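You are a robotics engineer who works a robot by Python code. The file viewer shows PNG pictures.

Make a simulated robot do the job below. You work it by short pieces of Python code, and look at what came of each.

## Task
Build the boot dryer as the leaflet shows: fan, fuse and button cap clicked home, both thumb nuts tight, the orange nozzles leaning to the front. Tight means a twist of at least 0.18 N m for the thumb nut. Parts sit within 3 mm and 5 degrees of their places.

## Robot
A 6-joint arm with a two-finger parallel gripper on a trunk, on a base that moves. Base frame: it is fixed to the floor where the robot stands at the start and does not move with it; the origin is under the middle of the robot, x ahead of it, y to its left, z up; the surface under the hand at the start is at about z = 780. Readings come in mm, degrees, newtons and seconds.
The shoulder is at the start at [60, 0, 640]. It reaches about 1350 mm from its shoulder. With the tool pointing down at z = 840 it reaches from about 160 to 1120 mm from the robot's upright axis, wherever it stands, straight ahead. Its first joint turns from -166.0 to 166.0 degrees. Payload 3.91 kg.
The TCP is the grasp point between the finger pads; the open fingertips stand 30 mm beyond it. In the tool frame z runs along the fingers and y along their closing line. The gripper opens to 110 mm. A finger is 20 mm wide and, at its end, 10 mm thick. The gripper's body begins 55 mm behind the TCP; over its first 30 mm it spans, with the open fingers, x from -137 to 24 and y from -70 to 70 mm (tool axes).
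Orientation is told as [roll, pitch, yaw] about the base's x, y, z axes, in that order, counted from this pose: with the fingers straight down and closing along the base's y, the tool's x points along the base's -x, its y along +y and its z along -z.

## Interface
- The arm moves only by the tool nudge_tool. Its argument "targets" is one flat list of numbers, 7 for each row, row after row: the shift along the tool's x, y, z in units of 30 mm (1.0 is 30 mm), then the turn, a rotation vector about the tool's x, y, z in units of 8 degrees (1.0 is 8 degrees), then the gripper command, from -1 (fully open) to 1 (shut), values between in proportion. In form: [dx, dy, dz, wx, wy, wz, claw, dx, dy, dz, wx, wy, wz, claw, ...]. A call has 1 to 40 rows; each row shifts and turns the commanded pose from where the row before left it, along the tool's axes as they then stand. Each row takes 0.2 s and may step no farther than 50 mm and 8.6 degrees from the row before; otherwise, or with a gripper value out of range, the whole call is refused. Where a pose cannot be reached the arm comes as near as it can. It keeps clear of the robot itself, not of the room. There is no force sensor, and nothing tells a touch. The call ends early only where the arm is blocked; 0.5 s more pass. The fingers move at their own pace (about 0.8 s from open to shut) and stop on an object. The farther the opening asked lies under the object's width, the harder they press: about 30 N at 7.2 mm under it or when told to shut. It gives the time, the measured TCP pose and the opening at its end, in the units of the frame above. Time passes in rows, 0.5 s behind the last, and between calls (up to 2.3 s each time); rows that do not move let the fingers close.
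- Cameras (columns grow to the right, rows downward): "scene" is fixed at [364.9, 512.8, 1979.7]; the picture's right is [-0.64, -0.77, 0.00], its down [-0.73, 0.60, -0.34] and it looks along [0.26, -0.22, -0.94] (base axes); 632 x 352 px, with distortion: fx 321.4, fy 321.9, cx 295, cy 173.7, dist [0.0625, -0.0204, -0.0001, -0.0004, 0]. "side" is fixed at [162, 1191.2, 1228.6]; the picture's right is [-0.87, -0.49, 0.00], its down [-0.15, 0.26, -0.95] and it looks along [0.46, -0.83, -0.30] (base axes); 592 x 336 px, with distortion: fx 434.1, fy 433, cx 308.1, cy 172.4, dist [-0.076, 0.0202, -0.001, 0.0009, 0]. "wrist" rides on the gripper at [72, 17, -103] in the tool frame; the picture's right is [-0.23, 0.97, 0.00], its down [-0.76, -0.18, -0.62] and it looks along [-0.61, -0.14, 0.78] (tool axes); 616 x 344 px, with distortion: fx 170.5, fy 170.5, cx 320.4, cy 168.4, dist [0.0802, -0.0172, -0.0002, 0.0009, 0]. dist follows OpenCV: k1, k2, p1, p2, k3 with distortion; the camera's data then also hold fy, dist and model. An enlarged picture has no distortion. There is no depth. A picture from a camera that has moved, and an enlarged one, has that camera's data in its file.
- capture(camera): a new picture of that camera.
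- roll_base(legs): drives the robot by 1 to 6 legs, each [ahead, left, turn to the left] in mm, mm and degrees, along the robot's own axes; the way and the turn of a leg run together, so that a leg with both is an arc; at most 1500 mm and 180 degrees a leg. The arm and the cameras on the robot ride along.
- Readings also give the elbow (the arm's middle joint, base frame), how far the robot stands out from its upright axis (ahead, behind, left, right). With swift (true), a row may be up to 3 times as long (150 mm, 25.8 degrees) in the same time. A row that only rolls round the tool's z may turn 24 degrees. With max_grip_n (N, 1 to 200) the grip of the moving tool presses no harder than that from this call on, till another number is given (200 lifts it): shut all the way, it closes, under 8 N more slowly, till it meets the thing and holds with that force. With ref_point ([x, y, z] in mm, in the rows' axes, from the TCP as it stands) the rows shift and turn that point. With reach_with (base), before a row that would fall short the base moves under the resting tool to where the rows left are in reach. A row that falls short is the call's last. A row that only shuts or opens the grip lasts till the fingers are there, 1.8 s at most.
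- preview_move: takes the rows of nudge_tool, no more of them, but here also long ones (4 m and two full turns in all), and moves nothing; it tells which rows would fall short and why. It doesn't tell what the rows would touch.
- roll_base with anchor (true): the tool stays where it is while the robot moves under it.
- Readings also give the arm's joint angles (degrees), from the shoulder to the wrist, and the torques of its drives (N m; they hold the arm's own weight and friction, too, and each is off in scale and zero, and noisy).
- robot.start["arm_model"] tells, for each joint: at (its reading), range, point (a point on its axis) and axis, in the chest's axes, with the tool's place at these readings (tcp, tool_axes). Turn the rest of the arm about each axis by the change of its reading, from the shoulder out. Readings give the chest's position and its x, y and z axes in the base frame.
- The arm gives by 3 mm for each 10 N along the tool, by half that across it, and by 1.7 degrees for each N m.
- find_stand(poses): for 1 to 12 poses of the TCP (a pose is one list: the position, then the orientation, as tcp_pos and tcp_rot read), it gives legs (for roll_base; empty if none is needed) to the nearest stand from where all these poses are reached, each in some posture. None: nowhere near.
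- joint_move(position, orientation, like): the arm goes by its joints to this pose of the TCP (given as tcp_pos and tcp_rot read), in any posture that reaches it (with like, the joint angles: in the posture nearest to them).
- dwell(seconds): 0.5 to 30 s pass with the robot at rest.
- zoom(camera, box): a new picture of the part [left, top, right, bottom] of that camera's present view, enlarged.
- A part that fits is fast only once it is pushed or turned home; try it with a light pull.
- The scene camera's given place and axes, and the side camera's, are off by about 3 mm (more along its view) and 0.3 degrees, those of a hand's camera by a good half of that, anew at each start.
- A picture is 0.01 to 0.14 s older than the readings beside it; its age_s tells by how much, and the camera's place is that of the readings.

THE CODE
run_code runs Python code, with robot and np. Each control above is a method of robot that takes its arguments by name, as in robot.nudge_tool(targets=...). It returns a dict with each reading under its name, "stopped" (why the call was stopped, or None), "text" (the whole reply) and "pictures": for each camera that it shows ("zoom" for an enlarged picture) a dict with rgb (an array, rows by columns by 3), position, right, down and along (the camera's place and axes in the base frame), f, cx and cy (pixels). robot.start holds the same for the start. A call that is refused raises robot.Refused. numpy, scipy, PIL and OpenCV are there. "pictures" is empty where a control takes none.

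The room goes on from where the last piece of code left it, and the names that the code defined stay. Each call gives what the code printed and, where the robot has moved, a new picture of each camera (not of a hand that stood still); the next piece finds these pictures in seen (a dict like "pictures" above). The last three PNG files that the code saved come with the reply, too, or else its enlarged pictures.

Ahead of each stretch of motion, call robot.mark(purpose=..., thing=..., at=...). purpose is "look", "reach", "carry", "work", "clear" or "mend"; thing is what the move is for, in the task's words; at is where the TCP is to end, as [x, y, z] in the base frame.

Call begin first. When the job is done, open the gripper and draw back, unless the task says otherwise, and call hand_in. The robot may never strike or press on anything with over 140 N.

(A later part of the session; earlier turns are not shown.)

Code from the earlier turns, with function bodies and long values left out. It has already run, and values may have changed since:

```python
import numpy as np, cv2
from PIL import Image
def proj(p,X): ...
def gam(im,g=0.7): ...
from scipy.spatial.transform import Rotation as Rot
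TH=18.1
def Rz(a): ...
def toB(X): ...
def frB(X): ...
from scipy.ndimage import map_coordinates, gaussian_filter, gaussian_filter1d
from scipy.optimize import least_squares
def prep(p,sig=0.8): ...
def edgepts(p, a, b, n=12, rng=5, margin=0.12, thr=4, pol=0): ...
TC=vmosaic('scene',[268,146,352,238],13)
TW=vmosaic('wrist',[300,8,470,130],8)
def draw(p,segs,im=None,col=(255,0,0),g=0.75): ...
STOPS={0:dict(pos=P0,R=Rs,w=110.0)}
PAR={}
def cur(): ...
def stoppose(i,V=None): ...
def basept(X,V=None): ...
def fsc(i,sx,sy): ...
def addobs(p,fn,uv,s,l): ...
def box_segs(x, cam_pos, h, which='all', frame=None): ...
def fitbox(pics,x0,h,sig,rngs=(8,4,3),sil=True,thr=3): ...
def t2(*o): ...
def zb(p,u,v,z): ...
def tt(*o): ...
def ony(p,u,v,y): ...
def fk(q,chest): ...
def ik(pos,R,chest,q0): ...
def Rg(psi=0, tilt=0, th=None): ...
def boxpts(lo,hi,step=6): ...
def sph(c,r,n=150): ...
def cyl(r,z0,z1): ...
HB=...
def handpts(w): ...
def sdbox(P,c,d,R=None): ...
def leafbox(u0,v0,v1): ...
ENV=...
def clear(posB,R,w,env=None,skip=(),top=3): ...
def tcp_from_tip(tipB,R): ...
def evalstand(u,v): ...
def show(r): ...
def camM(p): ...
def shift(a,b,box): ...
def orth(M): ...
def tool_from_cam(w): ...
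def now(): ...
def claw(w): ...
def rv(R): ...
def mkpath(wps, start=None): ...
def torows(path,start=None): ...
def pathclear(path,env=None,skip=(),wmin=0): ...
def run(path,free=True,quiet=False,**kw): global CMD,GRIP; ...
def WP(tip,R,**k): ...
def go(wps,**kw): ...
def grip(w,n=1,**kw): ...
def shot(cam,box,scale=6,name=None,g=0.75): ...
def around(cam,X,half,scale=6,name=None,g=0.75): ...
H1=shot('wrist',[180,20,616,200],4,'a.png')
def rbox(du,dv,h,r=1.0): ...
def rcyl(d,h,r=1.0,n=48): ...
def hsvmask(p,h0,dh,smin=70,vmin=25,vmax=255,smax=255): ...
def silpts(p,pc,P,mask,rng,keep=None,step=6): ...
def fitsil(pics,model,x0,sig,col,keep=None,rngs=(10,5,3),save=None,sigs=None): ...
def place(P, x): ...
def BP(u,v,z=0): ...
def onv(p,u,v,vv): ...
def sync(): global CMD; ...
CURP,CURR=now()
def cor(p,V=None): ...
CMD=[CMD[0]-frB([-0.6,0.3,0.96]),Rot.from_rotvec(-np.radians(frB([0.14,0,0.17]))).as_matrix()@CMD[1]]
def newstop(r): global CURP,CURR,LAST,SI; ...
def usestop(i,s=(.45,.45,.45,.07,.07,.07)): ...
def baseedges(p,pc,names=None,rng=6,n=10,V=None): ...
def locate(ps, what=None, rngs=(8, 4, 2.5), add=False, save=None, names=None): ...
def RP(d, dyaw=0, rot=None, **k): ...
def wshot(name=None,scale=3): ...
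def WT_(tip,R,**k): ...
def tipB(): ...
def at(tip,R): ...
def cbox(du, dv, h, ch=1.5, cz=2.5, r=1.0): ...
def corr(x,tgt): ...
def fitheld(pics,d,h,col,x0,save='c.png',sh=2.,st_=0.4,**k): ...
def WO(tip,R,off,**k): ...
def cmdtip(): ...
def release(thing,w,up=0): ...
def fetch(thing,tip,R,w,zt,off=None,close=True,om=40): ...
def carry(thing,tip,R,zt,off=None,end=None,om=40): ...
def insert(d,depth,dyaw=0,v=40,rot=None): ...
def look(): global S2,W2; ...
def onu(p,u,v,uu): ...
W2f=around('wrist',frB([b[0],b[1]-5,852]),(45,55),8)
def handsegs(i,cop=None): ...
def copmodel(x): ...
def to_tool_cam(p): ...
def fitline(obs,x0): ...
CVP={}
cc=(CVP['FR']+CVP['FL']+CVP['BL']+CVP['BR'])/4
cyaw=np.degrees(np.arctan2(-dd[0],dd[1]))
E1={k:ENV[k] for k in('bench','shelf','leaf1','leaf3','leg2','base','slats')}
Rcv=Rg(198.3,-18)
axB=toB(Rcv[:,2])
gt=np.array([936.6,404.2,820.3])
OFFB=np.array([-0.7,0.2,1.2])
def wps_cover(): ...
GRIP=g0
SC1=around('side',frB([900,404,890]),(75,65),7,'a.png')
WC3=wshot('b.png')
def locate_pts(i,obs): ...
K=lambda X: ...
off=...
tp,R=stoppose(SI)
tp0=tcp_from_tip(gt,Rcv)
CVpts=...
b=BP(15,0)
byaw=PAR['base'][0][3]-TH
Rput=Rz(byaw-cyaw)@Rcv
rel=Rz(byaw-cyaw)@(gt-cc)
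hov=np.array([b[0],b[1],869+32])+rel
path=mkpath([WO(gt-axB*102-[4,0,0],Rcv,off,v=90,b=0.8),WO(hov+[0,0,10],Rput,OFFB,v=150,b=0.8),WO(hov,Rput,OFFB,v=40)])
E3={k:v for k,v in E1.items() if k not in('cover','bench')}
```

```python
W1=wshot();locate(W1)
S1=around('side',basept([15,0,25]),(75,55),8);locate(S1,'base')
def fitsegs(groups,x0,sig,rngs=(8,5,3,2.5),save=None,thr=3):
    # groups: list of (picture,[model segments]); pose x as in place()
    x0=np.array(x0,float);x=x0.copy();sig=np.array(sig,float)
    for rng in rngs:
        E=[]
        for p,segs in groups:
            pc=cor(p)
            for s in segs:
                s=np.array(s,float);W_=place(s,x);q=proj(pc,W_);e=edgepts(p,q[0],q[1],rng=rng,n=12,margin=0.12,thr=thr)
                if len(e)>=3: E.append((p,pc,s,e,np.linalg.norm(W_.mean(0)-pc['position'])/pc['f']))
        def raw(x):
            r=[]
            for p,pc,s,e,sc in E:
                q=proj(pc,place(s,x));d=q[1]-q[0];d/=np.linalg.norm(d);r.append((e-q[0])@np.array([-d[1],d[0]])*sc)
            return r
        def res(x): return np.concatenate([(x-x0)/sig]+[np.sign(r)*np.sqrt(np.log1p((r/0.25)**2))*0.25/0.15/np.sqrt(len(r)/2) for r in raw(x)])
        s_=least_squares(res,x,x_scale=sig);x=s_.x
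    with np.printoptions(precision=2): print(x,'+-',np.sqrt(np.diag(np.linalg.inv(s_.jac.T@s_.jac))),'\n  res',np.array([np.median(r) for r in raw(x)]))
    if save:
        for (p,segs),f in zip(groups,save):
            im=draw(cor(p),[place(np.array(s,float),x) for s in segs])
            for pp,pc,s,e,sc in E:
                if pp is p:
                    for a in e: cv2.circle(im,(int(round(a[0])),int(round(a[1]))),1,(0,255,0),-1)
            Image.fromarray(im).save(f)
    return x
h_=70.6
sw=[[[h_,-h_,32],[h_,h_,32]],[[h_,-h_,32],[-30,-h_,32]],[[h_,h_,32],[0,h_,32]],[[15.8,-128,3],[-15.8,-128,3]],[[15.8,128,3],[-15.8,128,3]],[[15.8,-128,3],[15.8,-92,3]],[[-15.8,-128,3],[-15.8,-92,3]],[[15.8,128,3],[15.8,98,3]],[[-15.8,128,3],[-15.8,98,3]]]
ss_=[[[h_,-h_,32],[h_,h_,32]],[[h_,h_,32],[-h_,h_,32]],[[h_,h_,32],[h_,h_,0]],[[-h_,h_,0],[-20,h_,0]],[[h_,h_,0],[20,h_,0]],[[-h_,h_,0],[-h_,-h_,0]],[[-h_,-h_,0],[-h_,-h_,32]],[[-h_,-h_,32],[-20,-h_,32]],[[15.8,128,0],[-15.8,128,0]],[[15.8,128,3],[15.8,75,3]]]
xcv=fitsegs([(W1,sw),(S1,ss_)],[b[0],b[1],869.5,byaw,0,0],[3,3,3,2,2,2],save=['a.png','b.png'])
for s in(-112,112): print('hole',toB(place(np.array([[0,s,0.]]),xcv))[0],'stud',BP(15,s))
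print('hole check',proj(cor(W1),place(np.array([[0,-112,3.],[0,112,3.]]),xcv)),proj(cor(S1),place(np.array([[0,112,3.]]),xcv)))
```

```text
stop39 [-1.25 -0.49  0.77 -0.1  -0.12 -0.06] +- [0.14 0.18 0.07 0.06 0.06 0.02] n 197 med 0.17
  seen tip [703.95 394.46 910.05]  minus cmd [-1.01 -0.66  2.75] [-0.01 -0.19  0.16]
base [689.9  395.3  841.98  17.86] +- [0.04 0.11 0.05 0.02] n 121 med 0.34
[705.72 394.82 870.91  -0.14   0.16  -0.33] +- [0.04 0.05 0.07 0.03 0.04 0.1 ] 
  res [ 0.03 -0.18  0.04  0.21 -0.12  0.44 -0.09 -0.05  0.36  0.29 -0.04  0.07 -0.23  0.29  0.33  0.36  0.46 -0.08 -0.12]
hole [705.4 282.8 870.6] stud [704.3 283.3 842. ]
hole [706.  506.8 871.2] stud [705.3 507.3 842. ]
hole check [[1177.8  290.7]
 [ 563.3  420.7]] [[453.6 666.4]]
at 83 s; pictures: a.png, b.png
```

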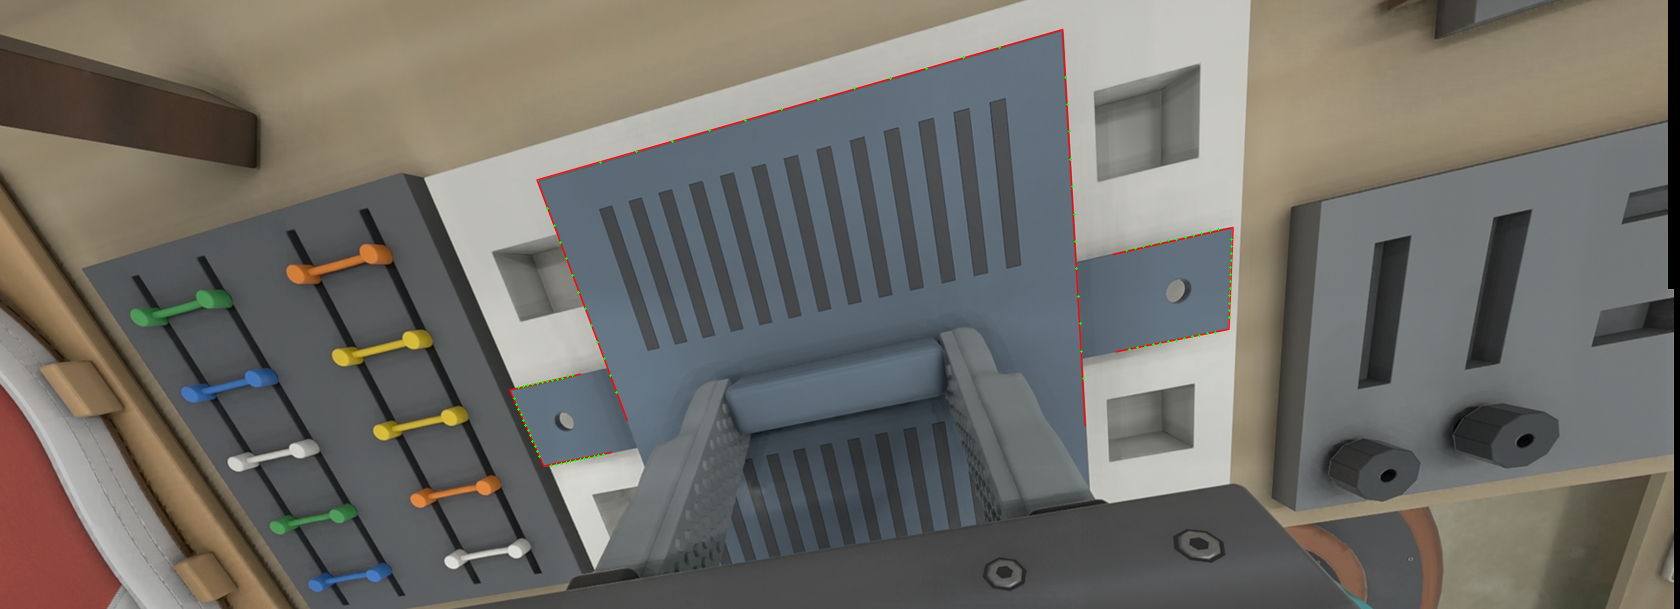

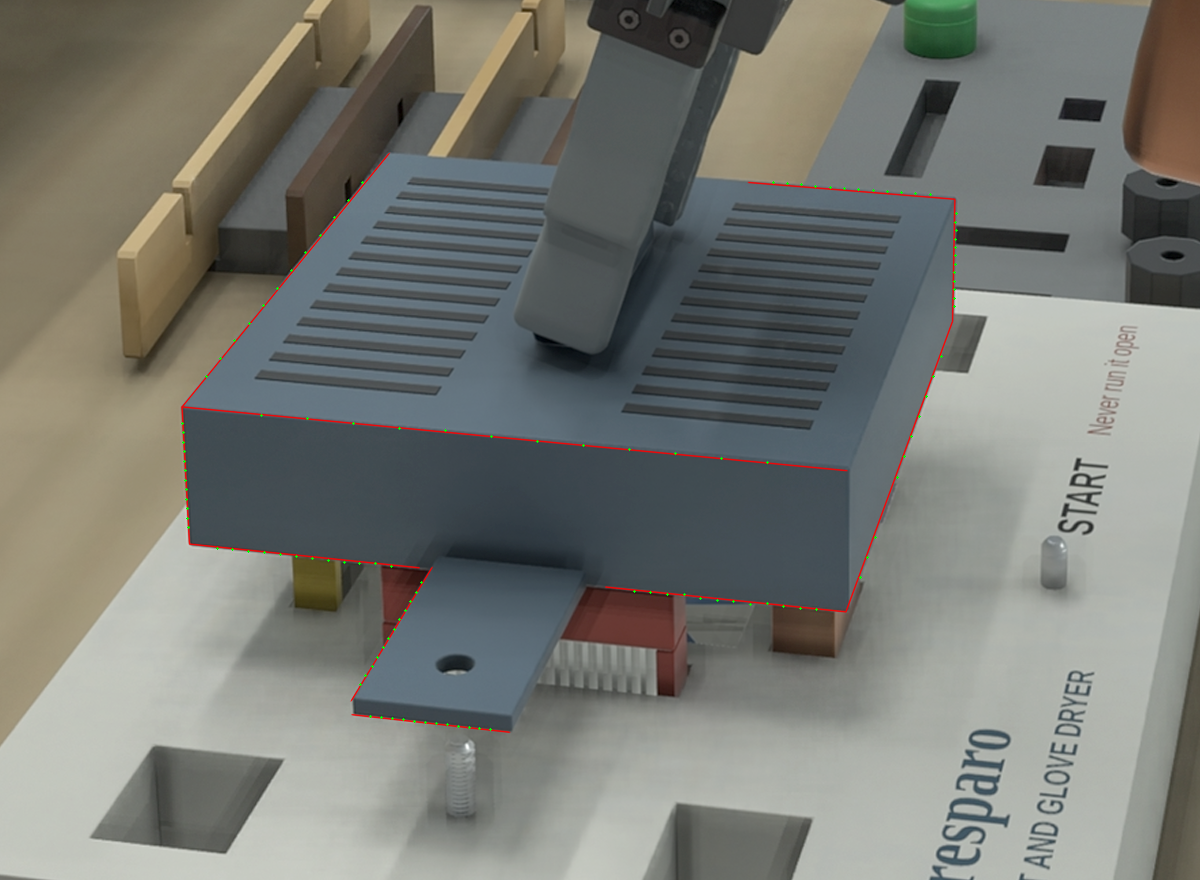

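```python
insert([-1.0,0.5],28.9+1.5,dyaw=-0.1,v=30)
W2=wshot('a.png');locate(W2)
S2=around('side',basept([15,0,25]),(75,55),8,'b.png');locate(S2,'base')
xcv=fitsegs([(W2,sw),(S2,ss_)],[b[0],b[1],842.3,byaw,0,0],[3,3,3,2,2,2])
```

```text
t 84.3 rows 8 stopped None | tipB [703.1 394.8 881. ]  err(B) [-0.89 -0.76  4.09] rot err [-0.17 -0.08  0.14] w 59.3
   q [-63.4, -2.5, 0.0, 110.8, -15.0, 59.7, -128.3] tau [-0.71, -19.35, 1.19, -18.41, 0.59, 0.8, -0.21]
stop40 [-0.28 -0.31  1.25 -0.04 -0.04  0.03] +- [0.09 0.13 0.05 0.05 0.05 0.02] n 209 med 0.19
  seen tip [702.75 394.58 882.25]  minus cmd [-1.2  -1.05  5.36] [-0.23 -0.1   0.17]
base [689.86 395.22 841.97  17.85] +- [0.04 0.11 0.05 0.02] n 146 med 0.37
[704.3  394.86 842.97  -0.19  -0.16  -0.03] +- [0.05 0.06 0.06 0.03 0.04 0.08] 
  res [ 0.15 -0.45  0.08  0.16 -0.08  0.48 -0.14 -0.32  0.27 -0.01 -0.27 -0.1  -0.12  0.16  0.54  0.1  -0.09  0.03]
at 84 s; pictures: scene, wrist, side, a.png, b.png
```

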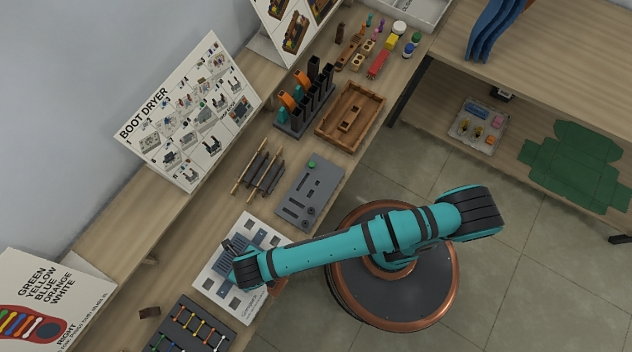

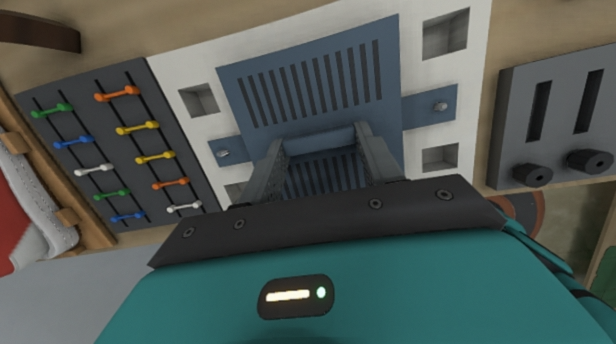

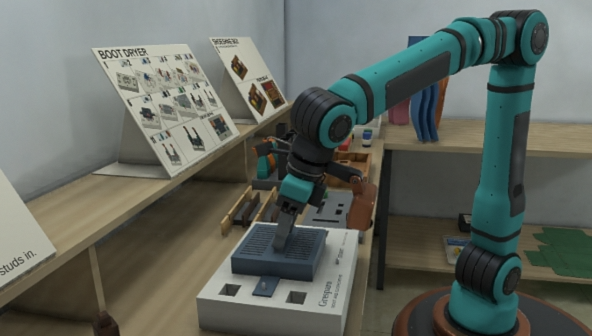

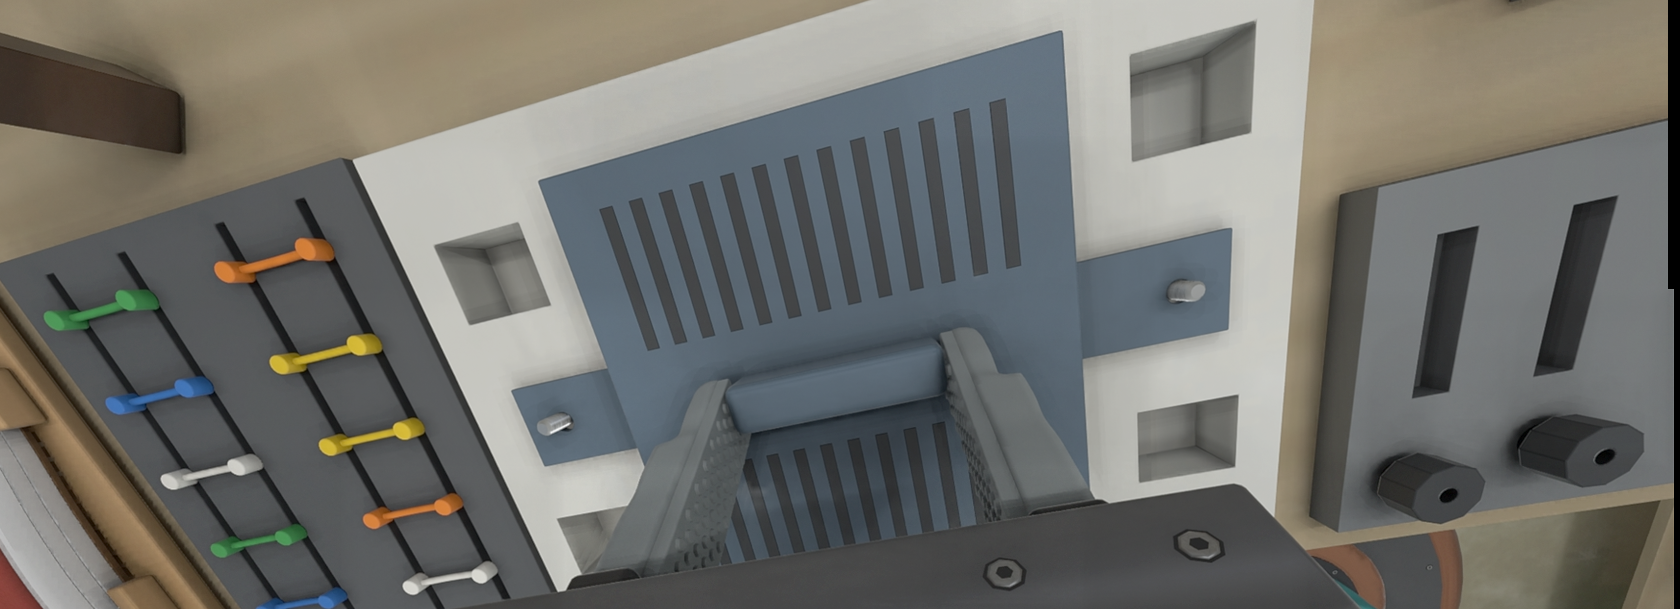

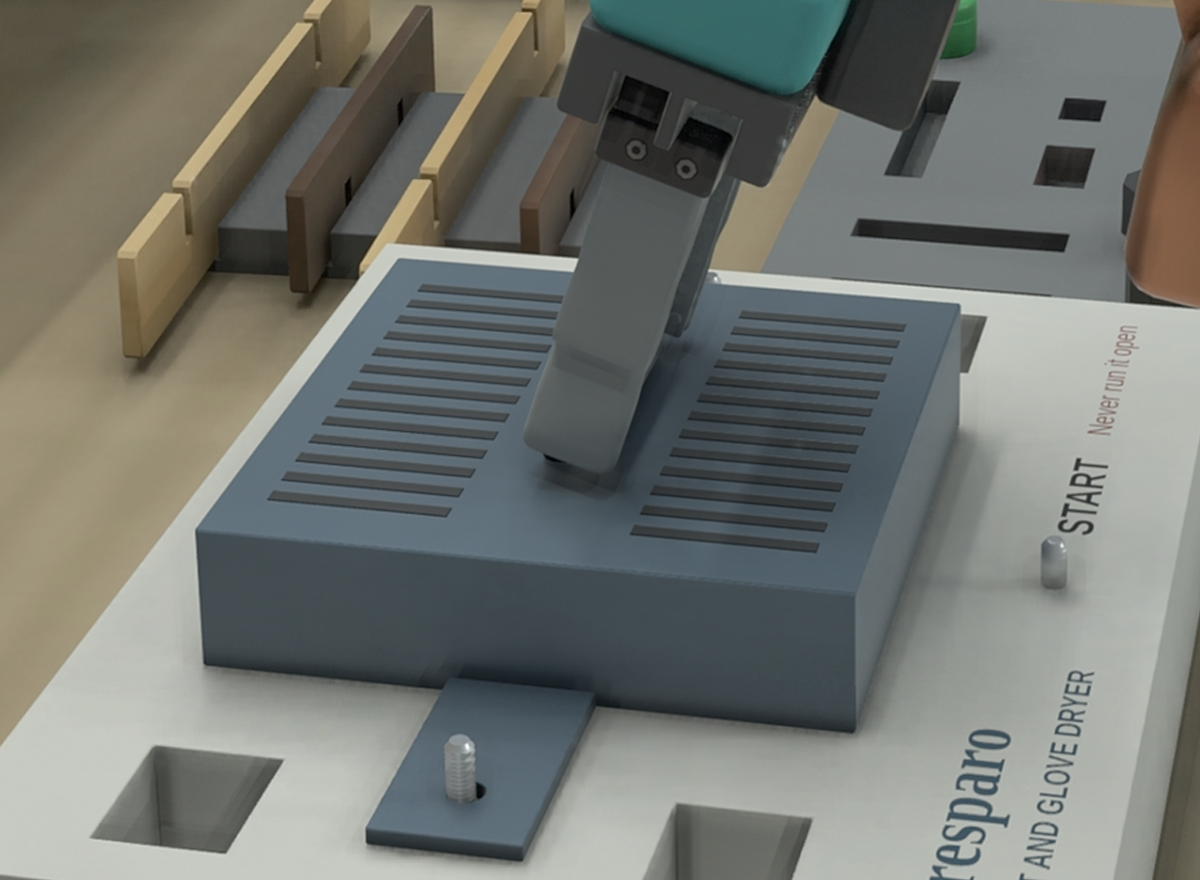

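```python
def prism(D,h,n=10):
    a=np.arange(n)*2*np.pi/n;return np.vstack([np.stack([D/2*np.cos(a),D/2*np.sin(a),np.full(n,z)],1) for z in(0,-h)])
def nutsegs(D,n=10):
    P=prism(D,0,n)[:n];return [[P[i],P[(i+1)%n]] for i in range(n)]
WN=shot('wrist',[480,140,600,205],10,'a.png',0.6)
NUT={}
for k in('nut1','nut2'):
    X=toB(PAR['w_'+k][0]);best=None
    for yaw in range(0,36,3):
        sc=0
        for p in(TC,H1,WN):
            pc=cor(p);g=prep(p).mean(2);gy,gx=np.gradient(g);m=np.hypot(gx,gy)
            for s in nutsegs(30):
                q=proj(pc,place(np.array(s),[*X,yaw]));t_=np.linspace(0,1,12)[:,None];Q=q[0]+t_*(q[1]-q[0])
                sc+=map_coordinates(m,[Q[:,1],Q[:,0]],order=1).sum()
        if best is None or sc>best[0]: best=(sc,yaw)
    for D in(29,30):
        NUT[k]=fitsegs([(p,nutsegs(D)) for p in (TC,H1,WN)],[*X,best[1]],[1,1,1,4],rngs=(5,3))
im=gam(WN['rgb'],0.6).copy()
for k in NUT: draw(cor(WN),[place(np.array(s),NUT[k]) for s in nutsegs(30)],im)
Image.fromarray(im).save('a.png')
im=gam(TC['rgb'],0.6).copy()
for k in NUT: draw(cor(TC),[place(np.array(s),NUT[k]) for s in nutsegs(30)],im)
Image.fromarray(im[760:1080,400:640]).resize((720,960)).save('b.png')
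xg=fitsil([H1,TW,TC,S2],lambda x:place(rcyl(x[3],x[2]-798,3),x[:3]),[696,-48,816,26],[3,3,4,2],'green',save='c.png')
```

```text
[602.18 111.85 820.25   6.68] +- [0.04 0.04 0.04 0.77] 
  res [ 0.2   0.63 -0.04  0.11 -0.07 -0.38 -0.92 -0.19 -0.06  0.28  0.08 -0.28 -0.03 -0.27  0.06  0.18 -0.07 -0.29]
[602.05 112.41 820.19   8.26] +- [0.04 0.04 0.04 0.77] 
  res [-0.36  0.29  0.06 -0.24  0.03  0.02 -0.38 -0.02  0.19  0.11 -0.31 -0.02 -0.24  0.16  0.16  0.07]
[594.68 164.94 819.97  23.82] +- [0.04 0.04 0.04 0.82] 
  res [-0.55  0.49 -0.11 -0.42 -0.13 -0.08 -0.17 -0.42 -0.27  0.11  0.04 -1.17 -0.41 -0.1   0.12  0.35 -0.04  0.08]
[595.12 165.38 820.2   18.87] +- [0.06 0.04 0.04 1.17] 
  res [-0.12  0.11  0.01 -0.38 -0.05 -0.16 -0.46  0.19  0.37 -0.06 -0.14  0.    0.2  -0.  ]
[695.23 -48.45 818.06  26.08] +- [0.07 0.03 0.18 0.08] [(45, 0.26), (51, 0.22), (49, 0.5), (13, 0.76)]
at 84 s; pictures: a.png, b.png
```

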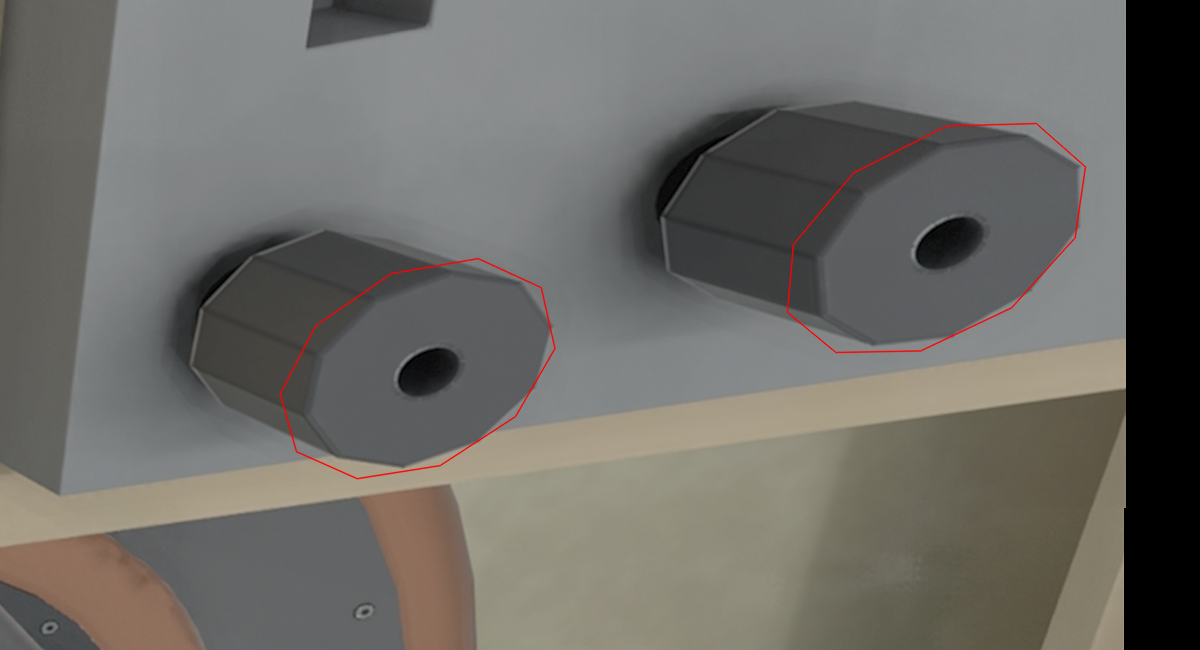

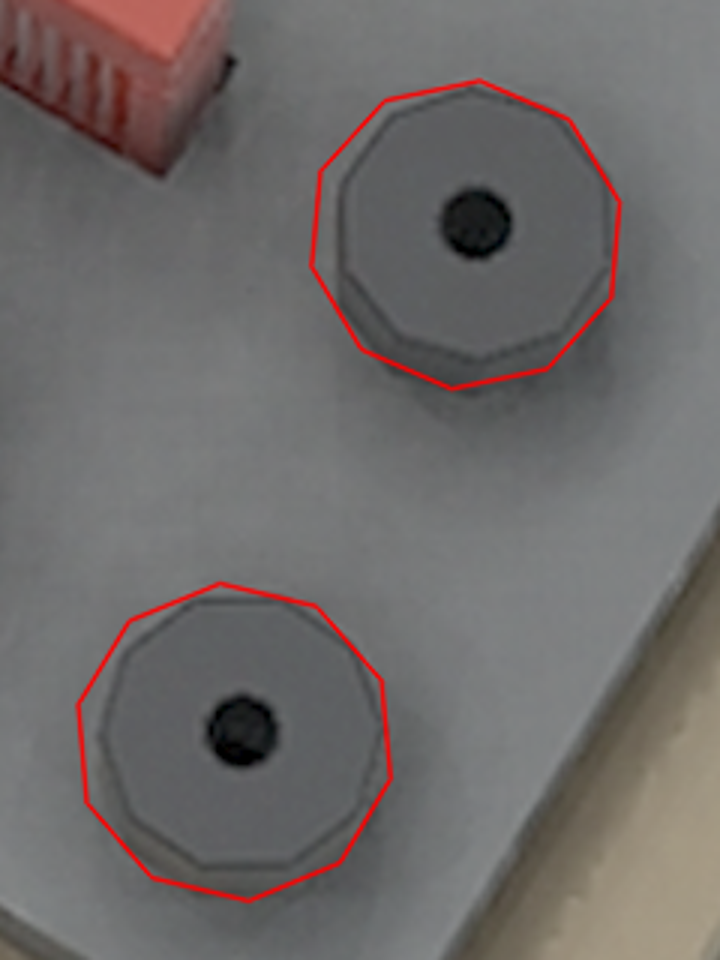

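```python
for k,vs,hc in[('nut2',[(402,467),(305,414),(318,352),(374,295),(451,270),(521,282),(552,327)],(429,371)),('nut1',[(873,345),(822,314),(818,254),(862,192),(941,143),(1028,135),(1080,167)],(950,242))]:
    c=zb(WN,*hc,820.1);V_=np.array([zb(WN,*v,820.1) for v in vs])-c
    a=np.degrees(np.arctan2(V_[:,1],V_[:,0]));ya=np.degrees(np.angle(np.exp(1j*np.radians(a*10)).mean()))/10
    print(k,c,toB(PAR['w_'+k][0]),np.hypot(V_[:,0],V_[:,1]),a%36,ya)
    NUT[k]=np.r_[(c+toB(PAR['w_'+k][0]))/2,ya]
print(onv(WN,665,216,NUT['nut1'][1]+13),onv(WN,818,254,NUT['nut1'][1]+13))
```

```text
nut2 [594.8 163.8 820.1] [594.8 164.1 820. ] [13.4 13.7 13.9 14.2 13.6 13.3 13.2] [32.  32.7 32.4 33.3 35.  33.8 33.5] -2.7635032034678395
nut1 [601.4 110.4 820.1] [601.5 111.  820.1] [13.5 13.5 13.7 13.8 13.9 13.3 13.3] [14.4 13.9 13.1 15.7 16.9 15.3 15. ] 14.885132499001035
[602.  123.7 804.2] [602.4 123.7 819.8]
at 84 s; pictures: none, as the robot has not moved
```

```python
release('cover',72,up=2)
n=NUT['nut2'];Rn=Rg(177.2,0);t=cmdtip();ax=toB(CMD[1][:,2])
OFFT=np.array([-0.7,-0.6,1.6]);OFFB=np.array([-0.9,-0.5,2.0])
tipn=[n[0],n[1],805.5]
robot.mark(purpose='reach',thing='thumb nut',at=at(tipn,Rn))
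path=mkpath([WP(t-ax*36,CMD[1],v=120,b=1),WO([n[0],n[1],880],Rn,OFFT,v=230,b=1,w=40),WO(tipn,Rn,OFFT,v=110)])
E4={k:ENV[k] for k in('bench','shelf','leaf1','base','tray')};E4['cover']=([704.5,395,858],[141,141,33],None);E4['handle']=([704.5,395,885],[14,60,23],None);E4['studR']=E1['studR'];E4['studL']=E1['studL']
print(pathclear(path[2:],E4));print(robot.preview_move(targets=[float(x) for x in torows(path).ravel()])['text'])
run(path);grip(0)
G=around('wrist',frB([n[0],n[1],812]),(55,50),8,'a.png',0.6)
```

```text
t 85.0 rows 2 stopped None | tipB [704.37 396.15 880.59]  err(B) [0.36 0.59 1.68] rot err [-0.14 -0.11  0.09] w 72.3
[(6.4, 'fingers', 'tray'), (16.7, 'fingers', 'handle'), (22.4, 'fingers', 'cover'), (22.9, 'fingers', 'bench')]
every row is in reach
t 88.4 rows 13 stopped None | tipB [595.58 163.15 805.75]  err(B) [ 0.05 -1.44  1.85] rot err [ 0.08 -0.05  0.01] w 39.8
   q [-42.7, -17.0, 0.0, 130.8, 0.0, 66.1, -152.6] tau [-1.01, -6.51, 0.87, -19.69, 0.44, 0.23, -0.22]
t 89.0 rows 1 stopped None | tipB [594.48 165.27 806.04]  err(B) [-1.    0.68  2.14] rot err [0.07 0.04 0.03] w 24.2
   q [-42.8, -16.9, 0.0, 130.7, 0.1, 66.1, -152.5] tau [-0.46, -7.84, 0.63, -19.55, 0.48, 0.33, -0.1]
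at 89 s; pictures: scene, wrist, side, a.png
```

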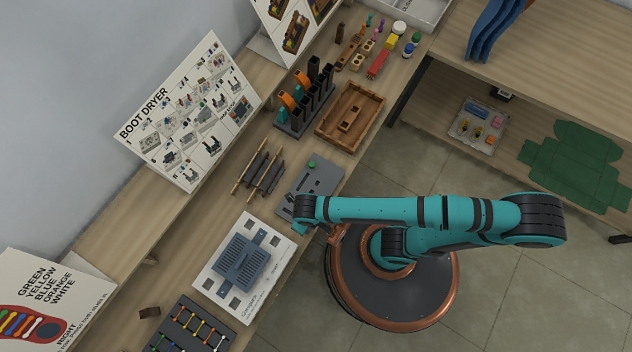

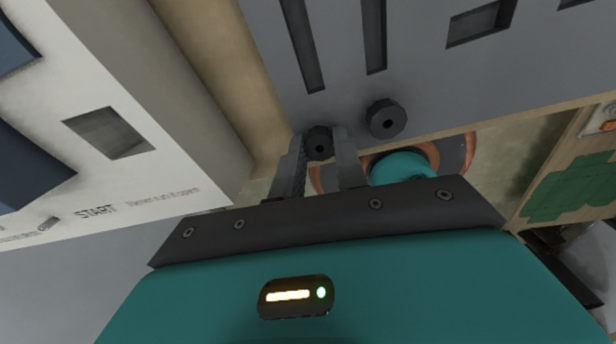

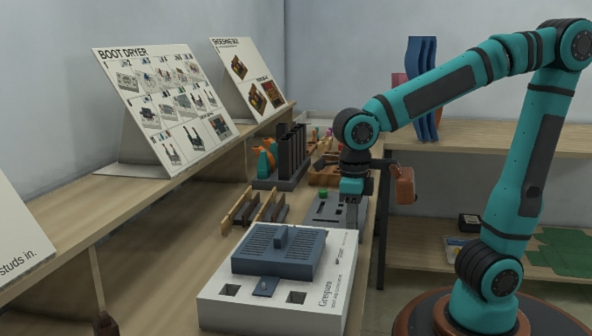

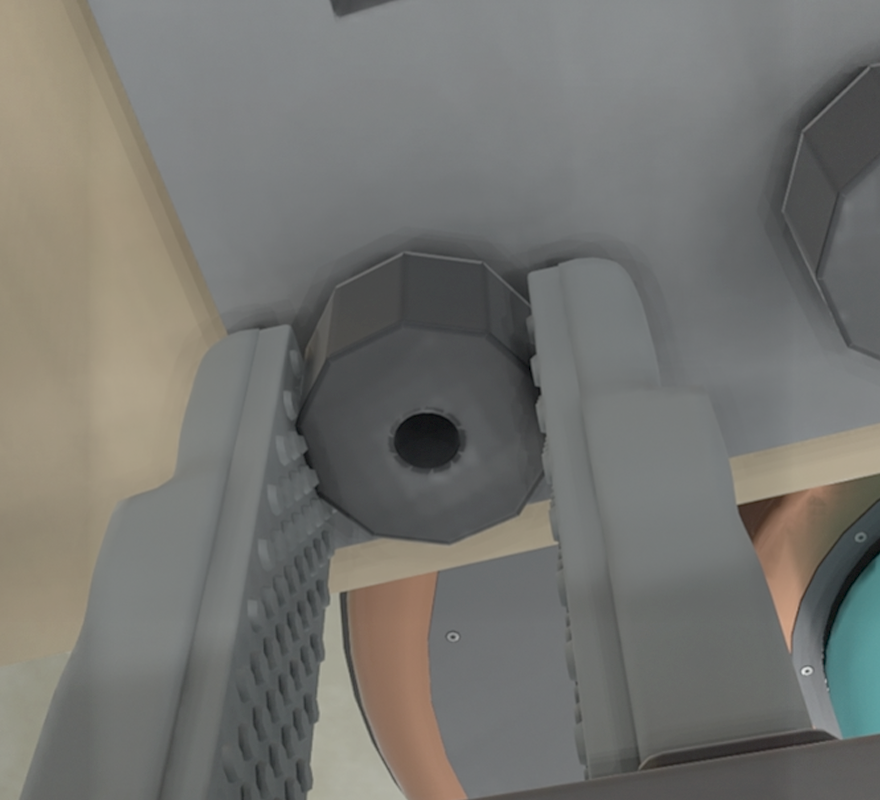

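```python
Gn=G
b=BP(15,112);Rn=Rg(214,0)
carry('thumb nut',[b[0],b[1],871],Rn,918,end=853)
```

```text
t 93.5 rows 18 stopped None | tipB [705.45 507.82 870.89]  err(B) [-0.71  0.07  1.89] rot err [-0.13  0.15  0.19] w 24.2
   q [-65.5, 10.0, 0.0, 96.1, -0.1, 73.9, -166.7] tau [-0.27, -35.09, 0.13, -20.98, 0.44, 0.3, -0.13]
at 94 s; pictures: scene, wrist, side
```

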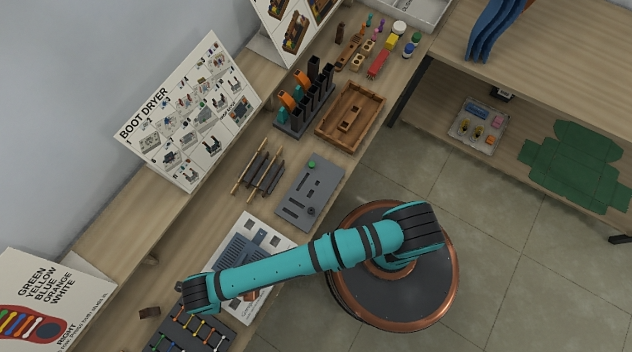

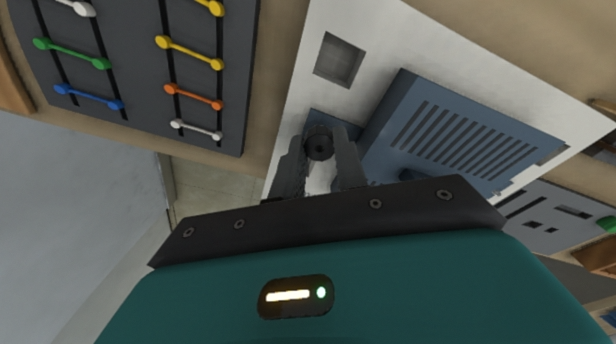

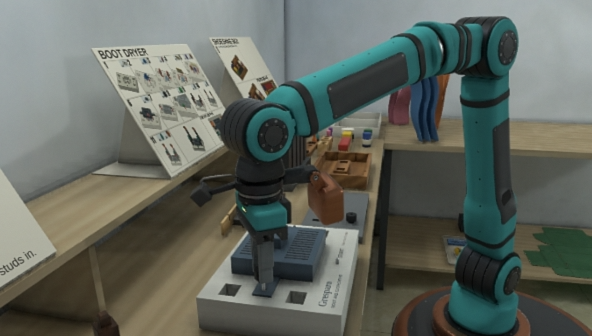

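```python
W1=wshot('c.png');locate(W1)
W1f=around('wrist',frB([b[0],b[1],870]),(55,50),8,'a.png',0.6)
S1=around('side',frB([b[0],b[1],862]),(45,32),14,'b.png',0.6);locate(S1,'base')
```

```text
stop44 [ 0.16  0.06  0.53  0.02 -0.02  0.02] +- [0.1  0.07 0.22 0.05 0.08 0.02] n 137 med 0.13
  seen tip [705.64 507.83 871.41]  minus cmd [-0.6   0.01  2.41] [-0.12  0.13  0.21]
base [689.77 395.25 841.99  17.84] +- [0.06 0.08 0.05 0.03] n 107 med 0.42
at 94 s; pictures: c.png, a.png, b.png
```

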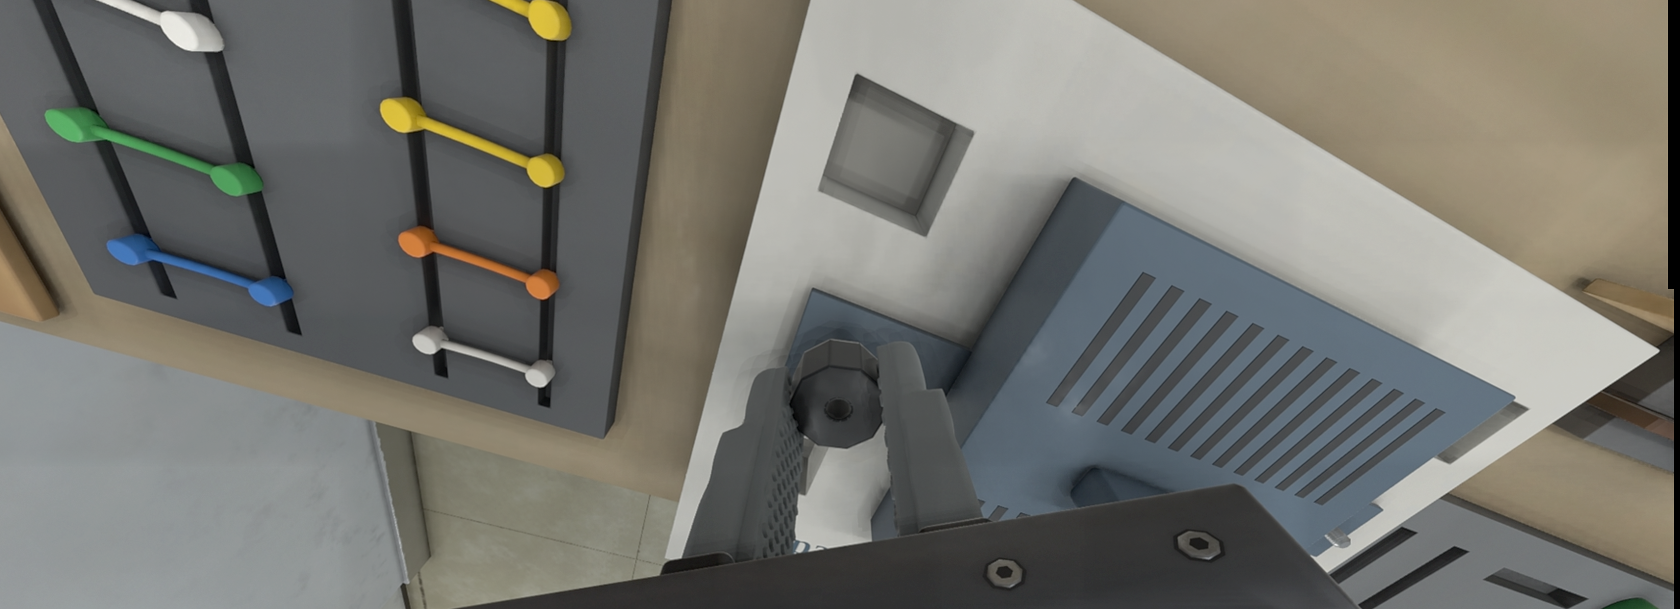

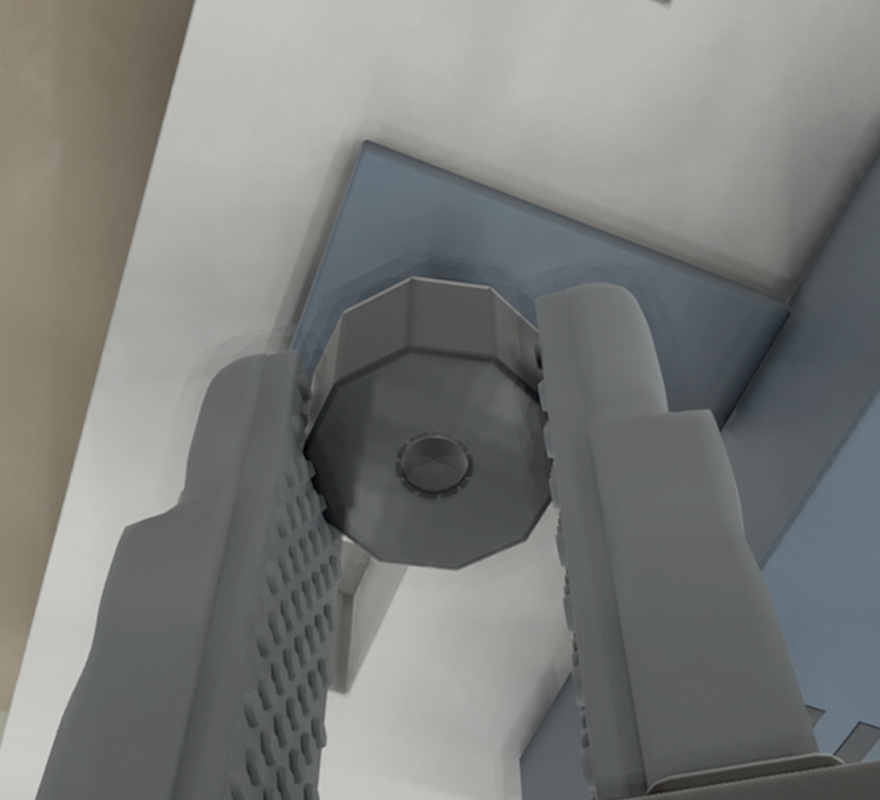

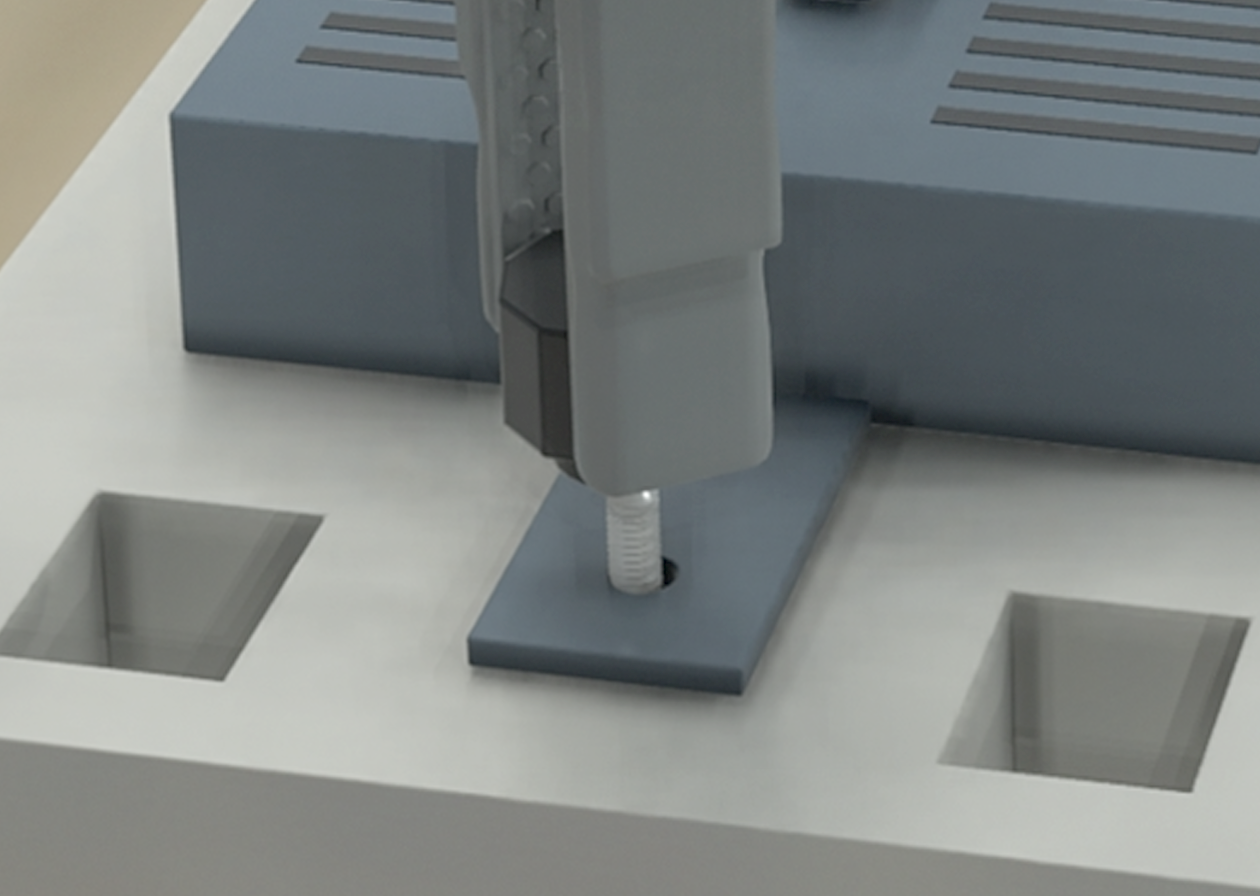

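```python
def fitnut(obs,x0,hb=16.):
    x0=np.array(x0,float);P=np.vstack([prism(27.3,hb),[[0,0,0]]]);x=x0.copy();sig=np.array([2,2,2,4,1,1.])
    for it in range(2):
        idx=[int(np.argmin(np.linalg.norm(proj(cor(p),place(P,x))-uv,axis=1)+1e3*(np.array([0]*10+[1]*10+[2])!=k))) for p,uv,k in obs]
        pcs=[cor(p) for p,uv,k in obs]
        s=least_squares(lambda x:np.concatenate([(x-x0)/sig]+[(proj(pc,place(P[i:i+1],x))[0]-uv)/1.5 for (p,uv,k),i,pc in zip(obs,idx,pcs)]),x,loss='soft_l1');x=s.x
    with np.printoptions(precision=2): print(x,'res',np.abs(s.fun[6:]).mean()*1.5)
    return x
tp,R=stoppose(SI);tB=toB(tp+30*R[:,2])
o=[(W1f,np.array(v),0) for v in[(411,349),(499,358),(336,380),(305,452),(378,560),(457,569),(526,540)]]+[(W1f,np.array(v),1) for v in[(413,277),(491,285),(344,311)]]+[(W1f,np.array((434,465)),2)]+[(S1,np.array(v),0) for v in[(500,302),(539,331),(506,260)]]+[(S1,np.array(v),1) for v in[(504,428),(543,458)]]
xn=fitnut(o,[tB[0],tB[1],tB[2]+14,214.2%36,0,0])
bot=toB(place(np.array([[0,0,-22.]]),xn))[0];print('bottom',bot,'stud',b)
with np.printoptions(precision=2): print('nut centre in tool',(place(np.array([[0,0,-11.]]),xn)[0]-tp)@R)
```

```text
[705.6  507.94 884.29  30.65   0.34  -0.55] res 1.057301747071369
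bottom [705.7 508.2 862.3] stud [705.3 507.3 842. ]
nut centre in tool [ 0.13 -0.17 28.12]
at 94 s; pictures: none, as the robot has not moved
```

```python
go([RP([-0.45,-0.8,-2.5],v=15,b=1),RP([-0.45,-0.8,-10.5],v=20)])
W2=wshot();locate(W2)
S2=around('side',frB([b[0],b[1],862]),(45,32),10,'b.png',0.6)
```

```text
t 94.8 rows 4 stopped None | tipB [705.5  507.68 860.62]  err(B) [-0.24  0.73  2.12] rot err [-0.14  0.1   0.13] w 24.2
   q [-65.5, 10.2, 0.0, 97.0, -0.1, 72.9, -166.8] tau [-0.06, -35.64, 1.14, -20.2, 0.4, 0.17, -0.24]
stop45 [ 0.04 -0.44  0.27  0.02 -0.    0.08] +- [0.09 0.06 0.2  0.05 0.08 0.02] n 129 med 0.13
  seen tip [705.4  507.25 860.89]  minus cmd [-0.39  0.23  2.39] [-0.12  0.08  0.21]
at 95 s; pictures: scene, wrist, side, b.png
```

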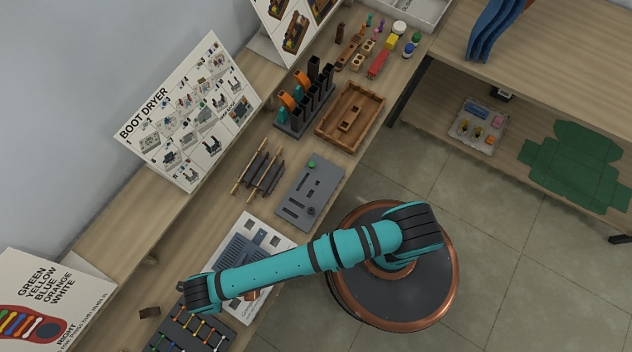

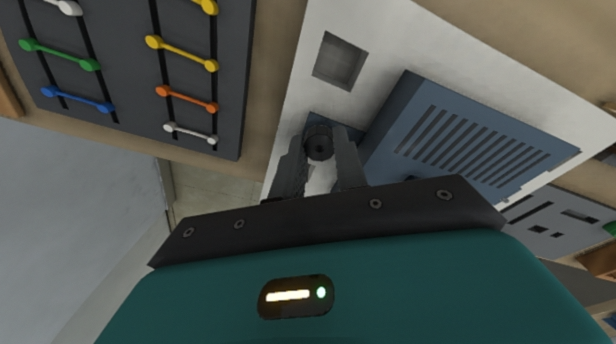

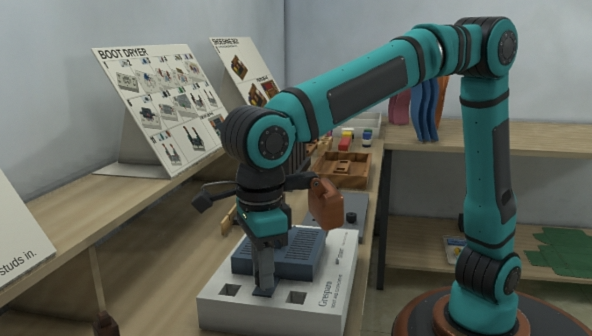

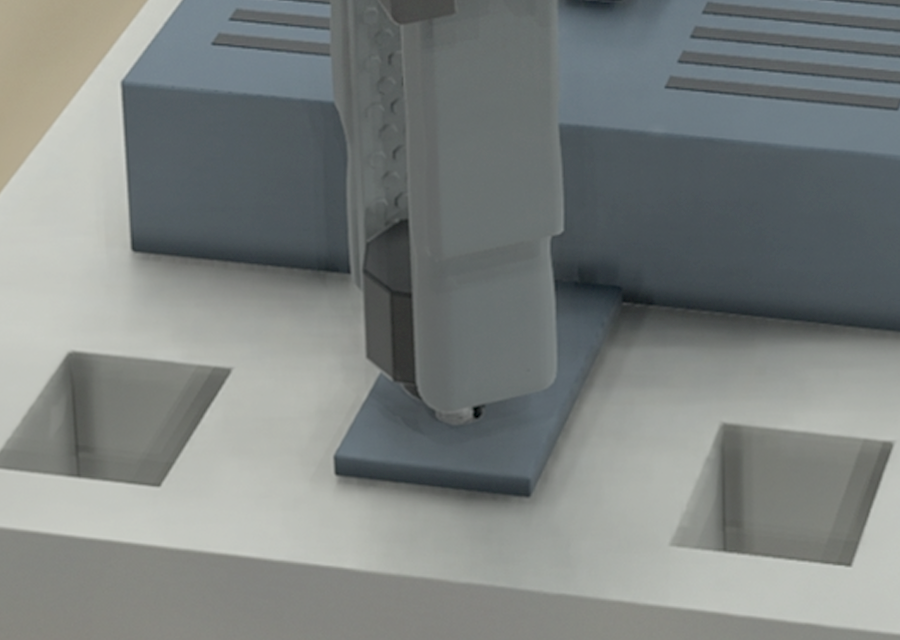

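```python
go([RP([0,0,-6.3],v=15)])
W2=wshot();locate(W2)
S2=around('side',frB([b[0],b[1],862]),(45,32),10,'b.png',0.6)
```

```text
t 95.8 rows 4 stopped None | tipB [705.49 506.89 856.71]  err(B) [-0.22 -0.07  4.51] rot err [-0.12  0.15  0.19] w 24.2
   q [-65.4, 10.3, 0.0, 97.3, 0.0, 72.5, -166.8] tau [-0.1, -30.75, 1.04, -16.76, 0.44, -0.01, -0.22]
stop46 [-0.46 -0.13  0.92  0.05 -0.02  0.06] +- [0.08 0.06 0.2  0.05 0.08 0.02] n 128 med 0.14
  seen tip [705.03 506.92 857.63]  minus cmd [-0.76 -0.1   5.43] [-0.08  0.11  0.25]
at 96 s; pictures: scene, wrist, side, b.png
```

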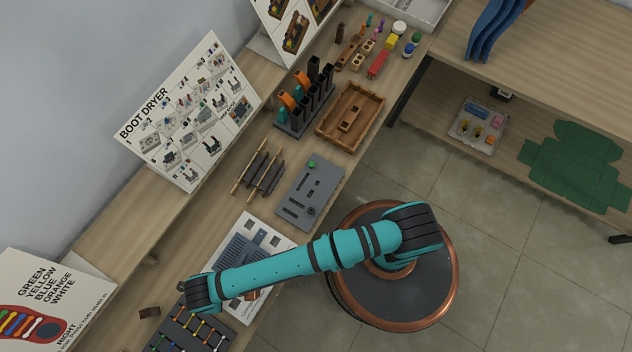

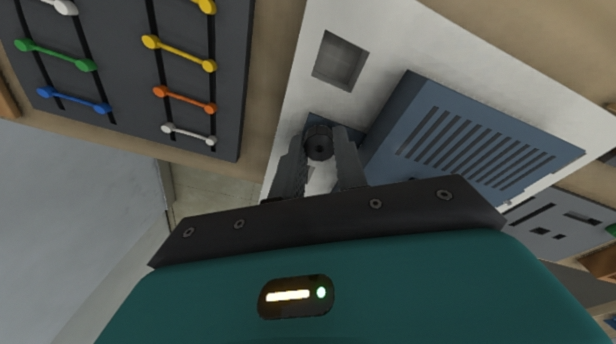

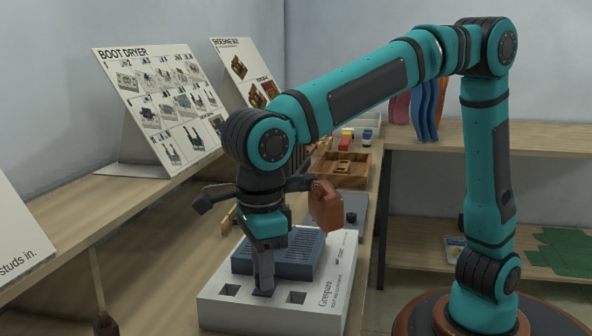

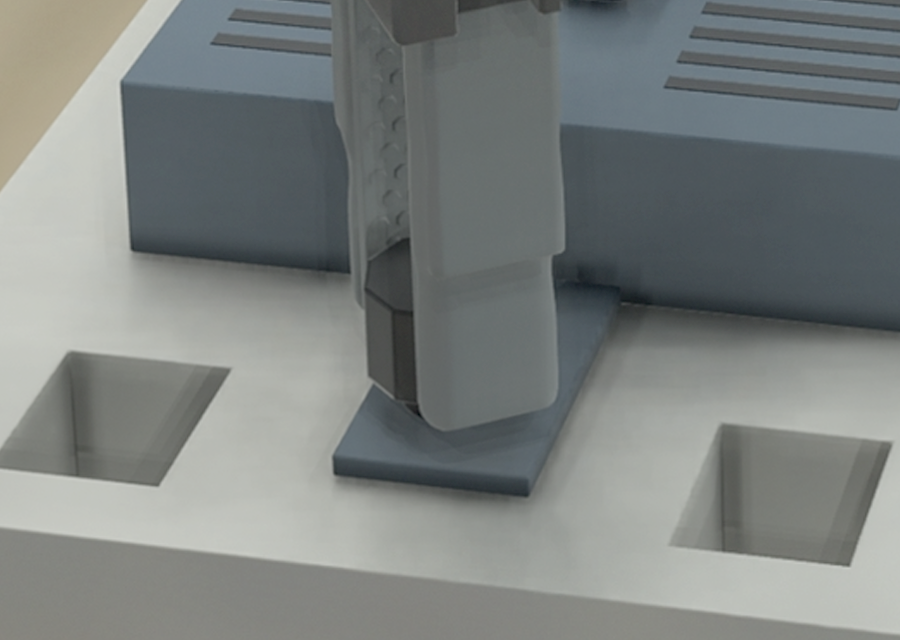

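```python
def turnpath(deg,dz=0,step=22):
    n=int(np.ceil(abs(deg)/step))+(1 if abs(deg)>30 else 0)
    wts=np.ones(n)
    if n>2: wts[0]=wts[-1]=0.5
    f=np.cumsum(wts)/wts.sum();ax=CMD[1][:,2]
    return [(CMD[0]+ax*dz*k,Rot.from_rotvec(ax*np.radians(deg*k)).as_matrix()@CMD[1],GRIP) for k in f]
def psi(): return (np.degrees(np.arctan2(-CMD[1][1,0],-CMD[1][0,0]))-TH)
def nutlook(tag=''):
    global W2,W2f,S2
    W2=wshot();locate(W2)
    W2f=around('wrist',CURP+25*CURR[:,2],(40,40),8)
    S2=around('side',basept([15,30,10]),(85,50),7);locate(S2,'base')
    im=gam(S2['rgb'],0.6);w_=gam(W2f['rgb'],0.55);Image.fromarray(np.hstack([im,np.pad(w_,((0,im.shape[0]-w_.shape[0]),(0,0),(0,0)))])).save('a.png')
S2=around('side',basept([15,30,10]),(85,50),7);locate(S2,'base')
robot.mark(purpose='work',thing='thumb nut',at=(CMD[0]+[0,0,2]).round(1).tolist())
run(turnpath(140),max_grip_n=13)
nutlook();print(psi())
```

```text
base [690.02 395.18 841.97  17.84] +- [0.04 0.09 0.05 0.02] n 171 med 0.26
t 97.9 rows 8 stopped None | tipB [706.21 507.24 856.07]  err(B) [0.47 0.16 3.86] rot err [0.1  0.08 0.2 ] w 24.4
   q [-65.4, 10.2, 0.0, 97.4, 0.2, 72.1, -26.9] tau [1.71, -33.33, 0.73, -16.91, -0.18, 0.63, -0.09]
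stop47 [-0.9   0.29  1.    0.01  0.07  0.08] +- [0.11 0.11 0.1  0.09 0.07 0.06] n 90 med 0.18
  seen tip [705.41 507.81 857.06]  minus cmd [-0.37  0.79  4.86] [0.14 0.15 0.28]
base [690.05 395.19 841.99  17.85] +- [0.04 0.09 0.05 0.02] n 145 med 0.17
74.00000000000009
at 98 s; pictures: scene, wrist, side, a.png
```

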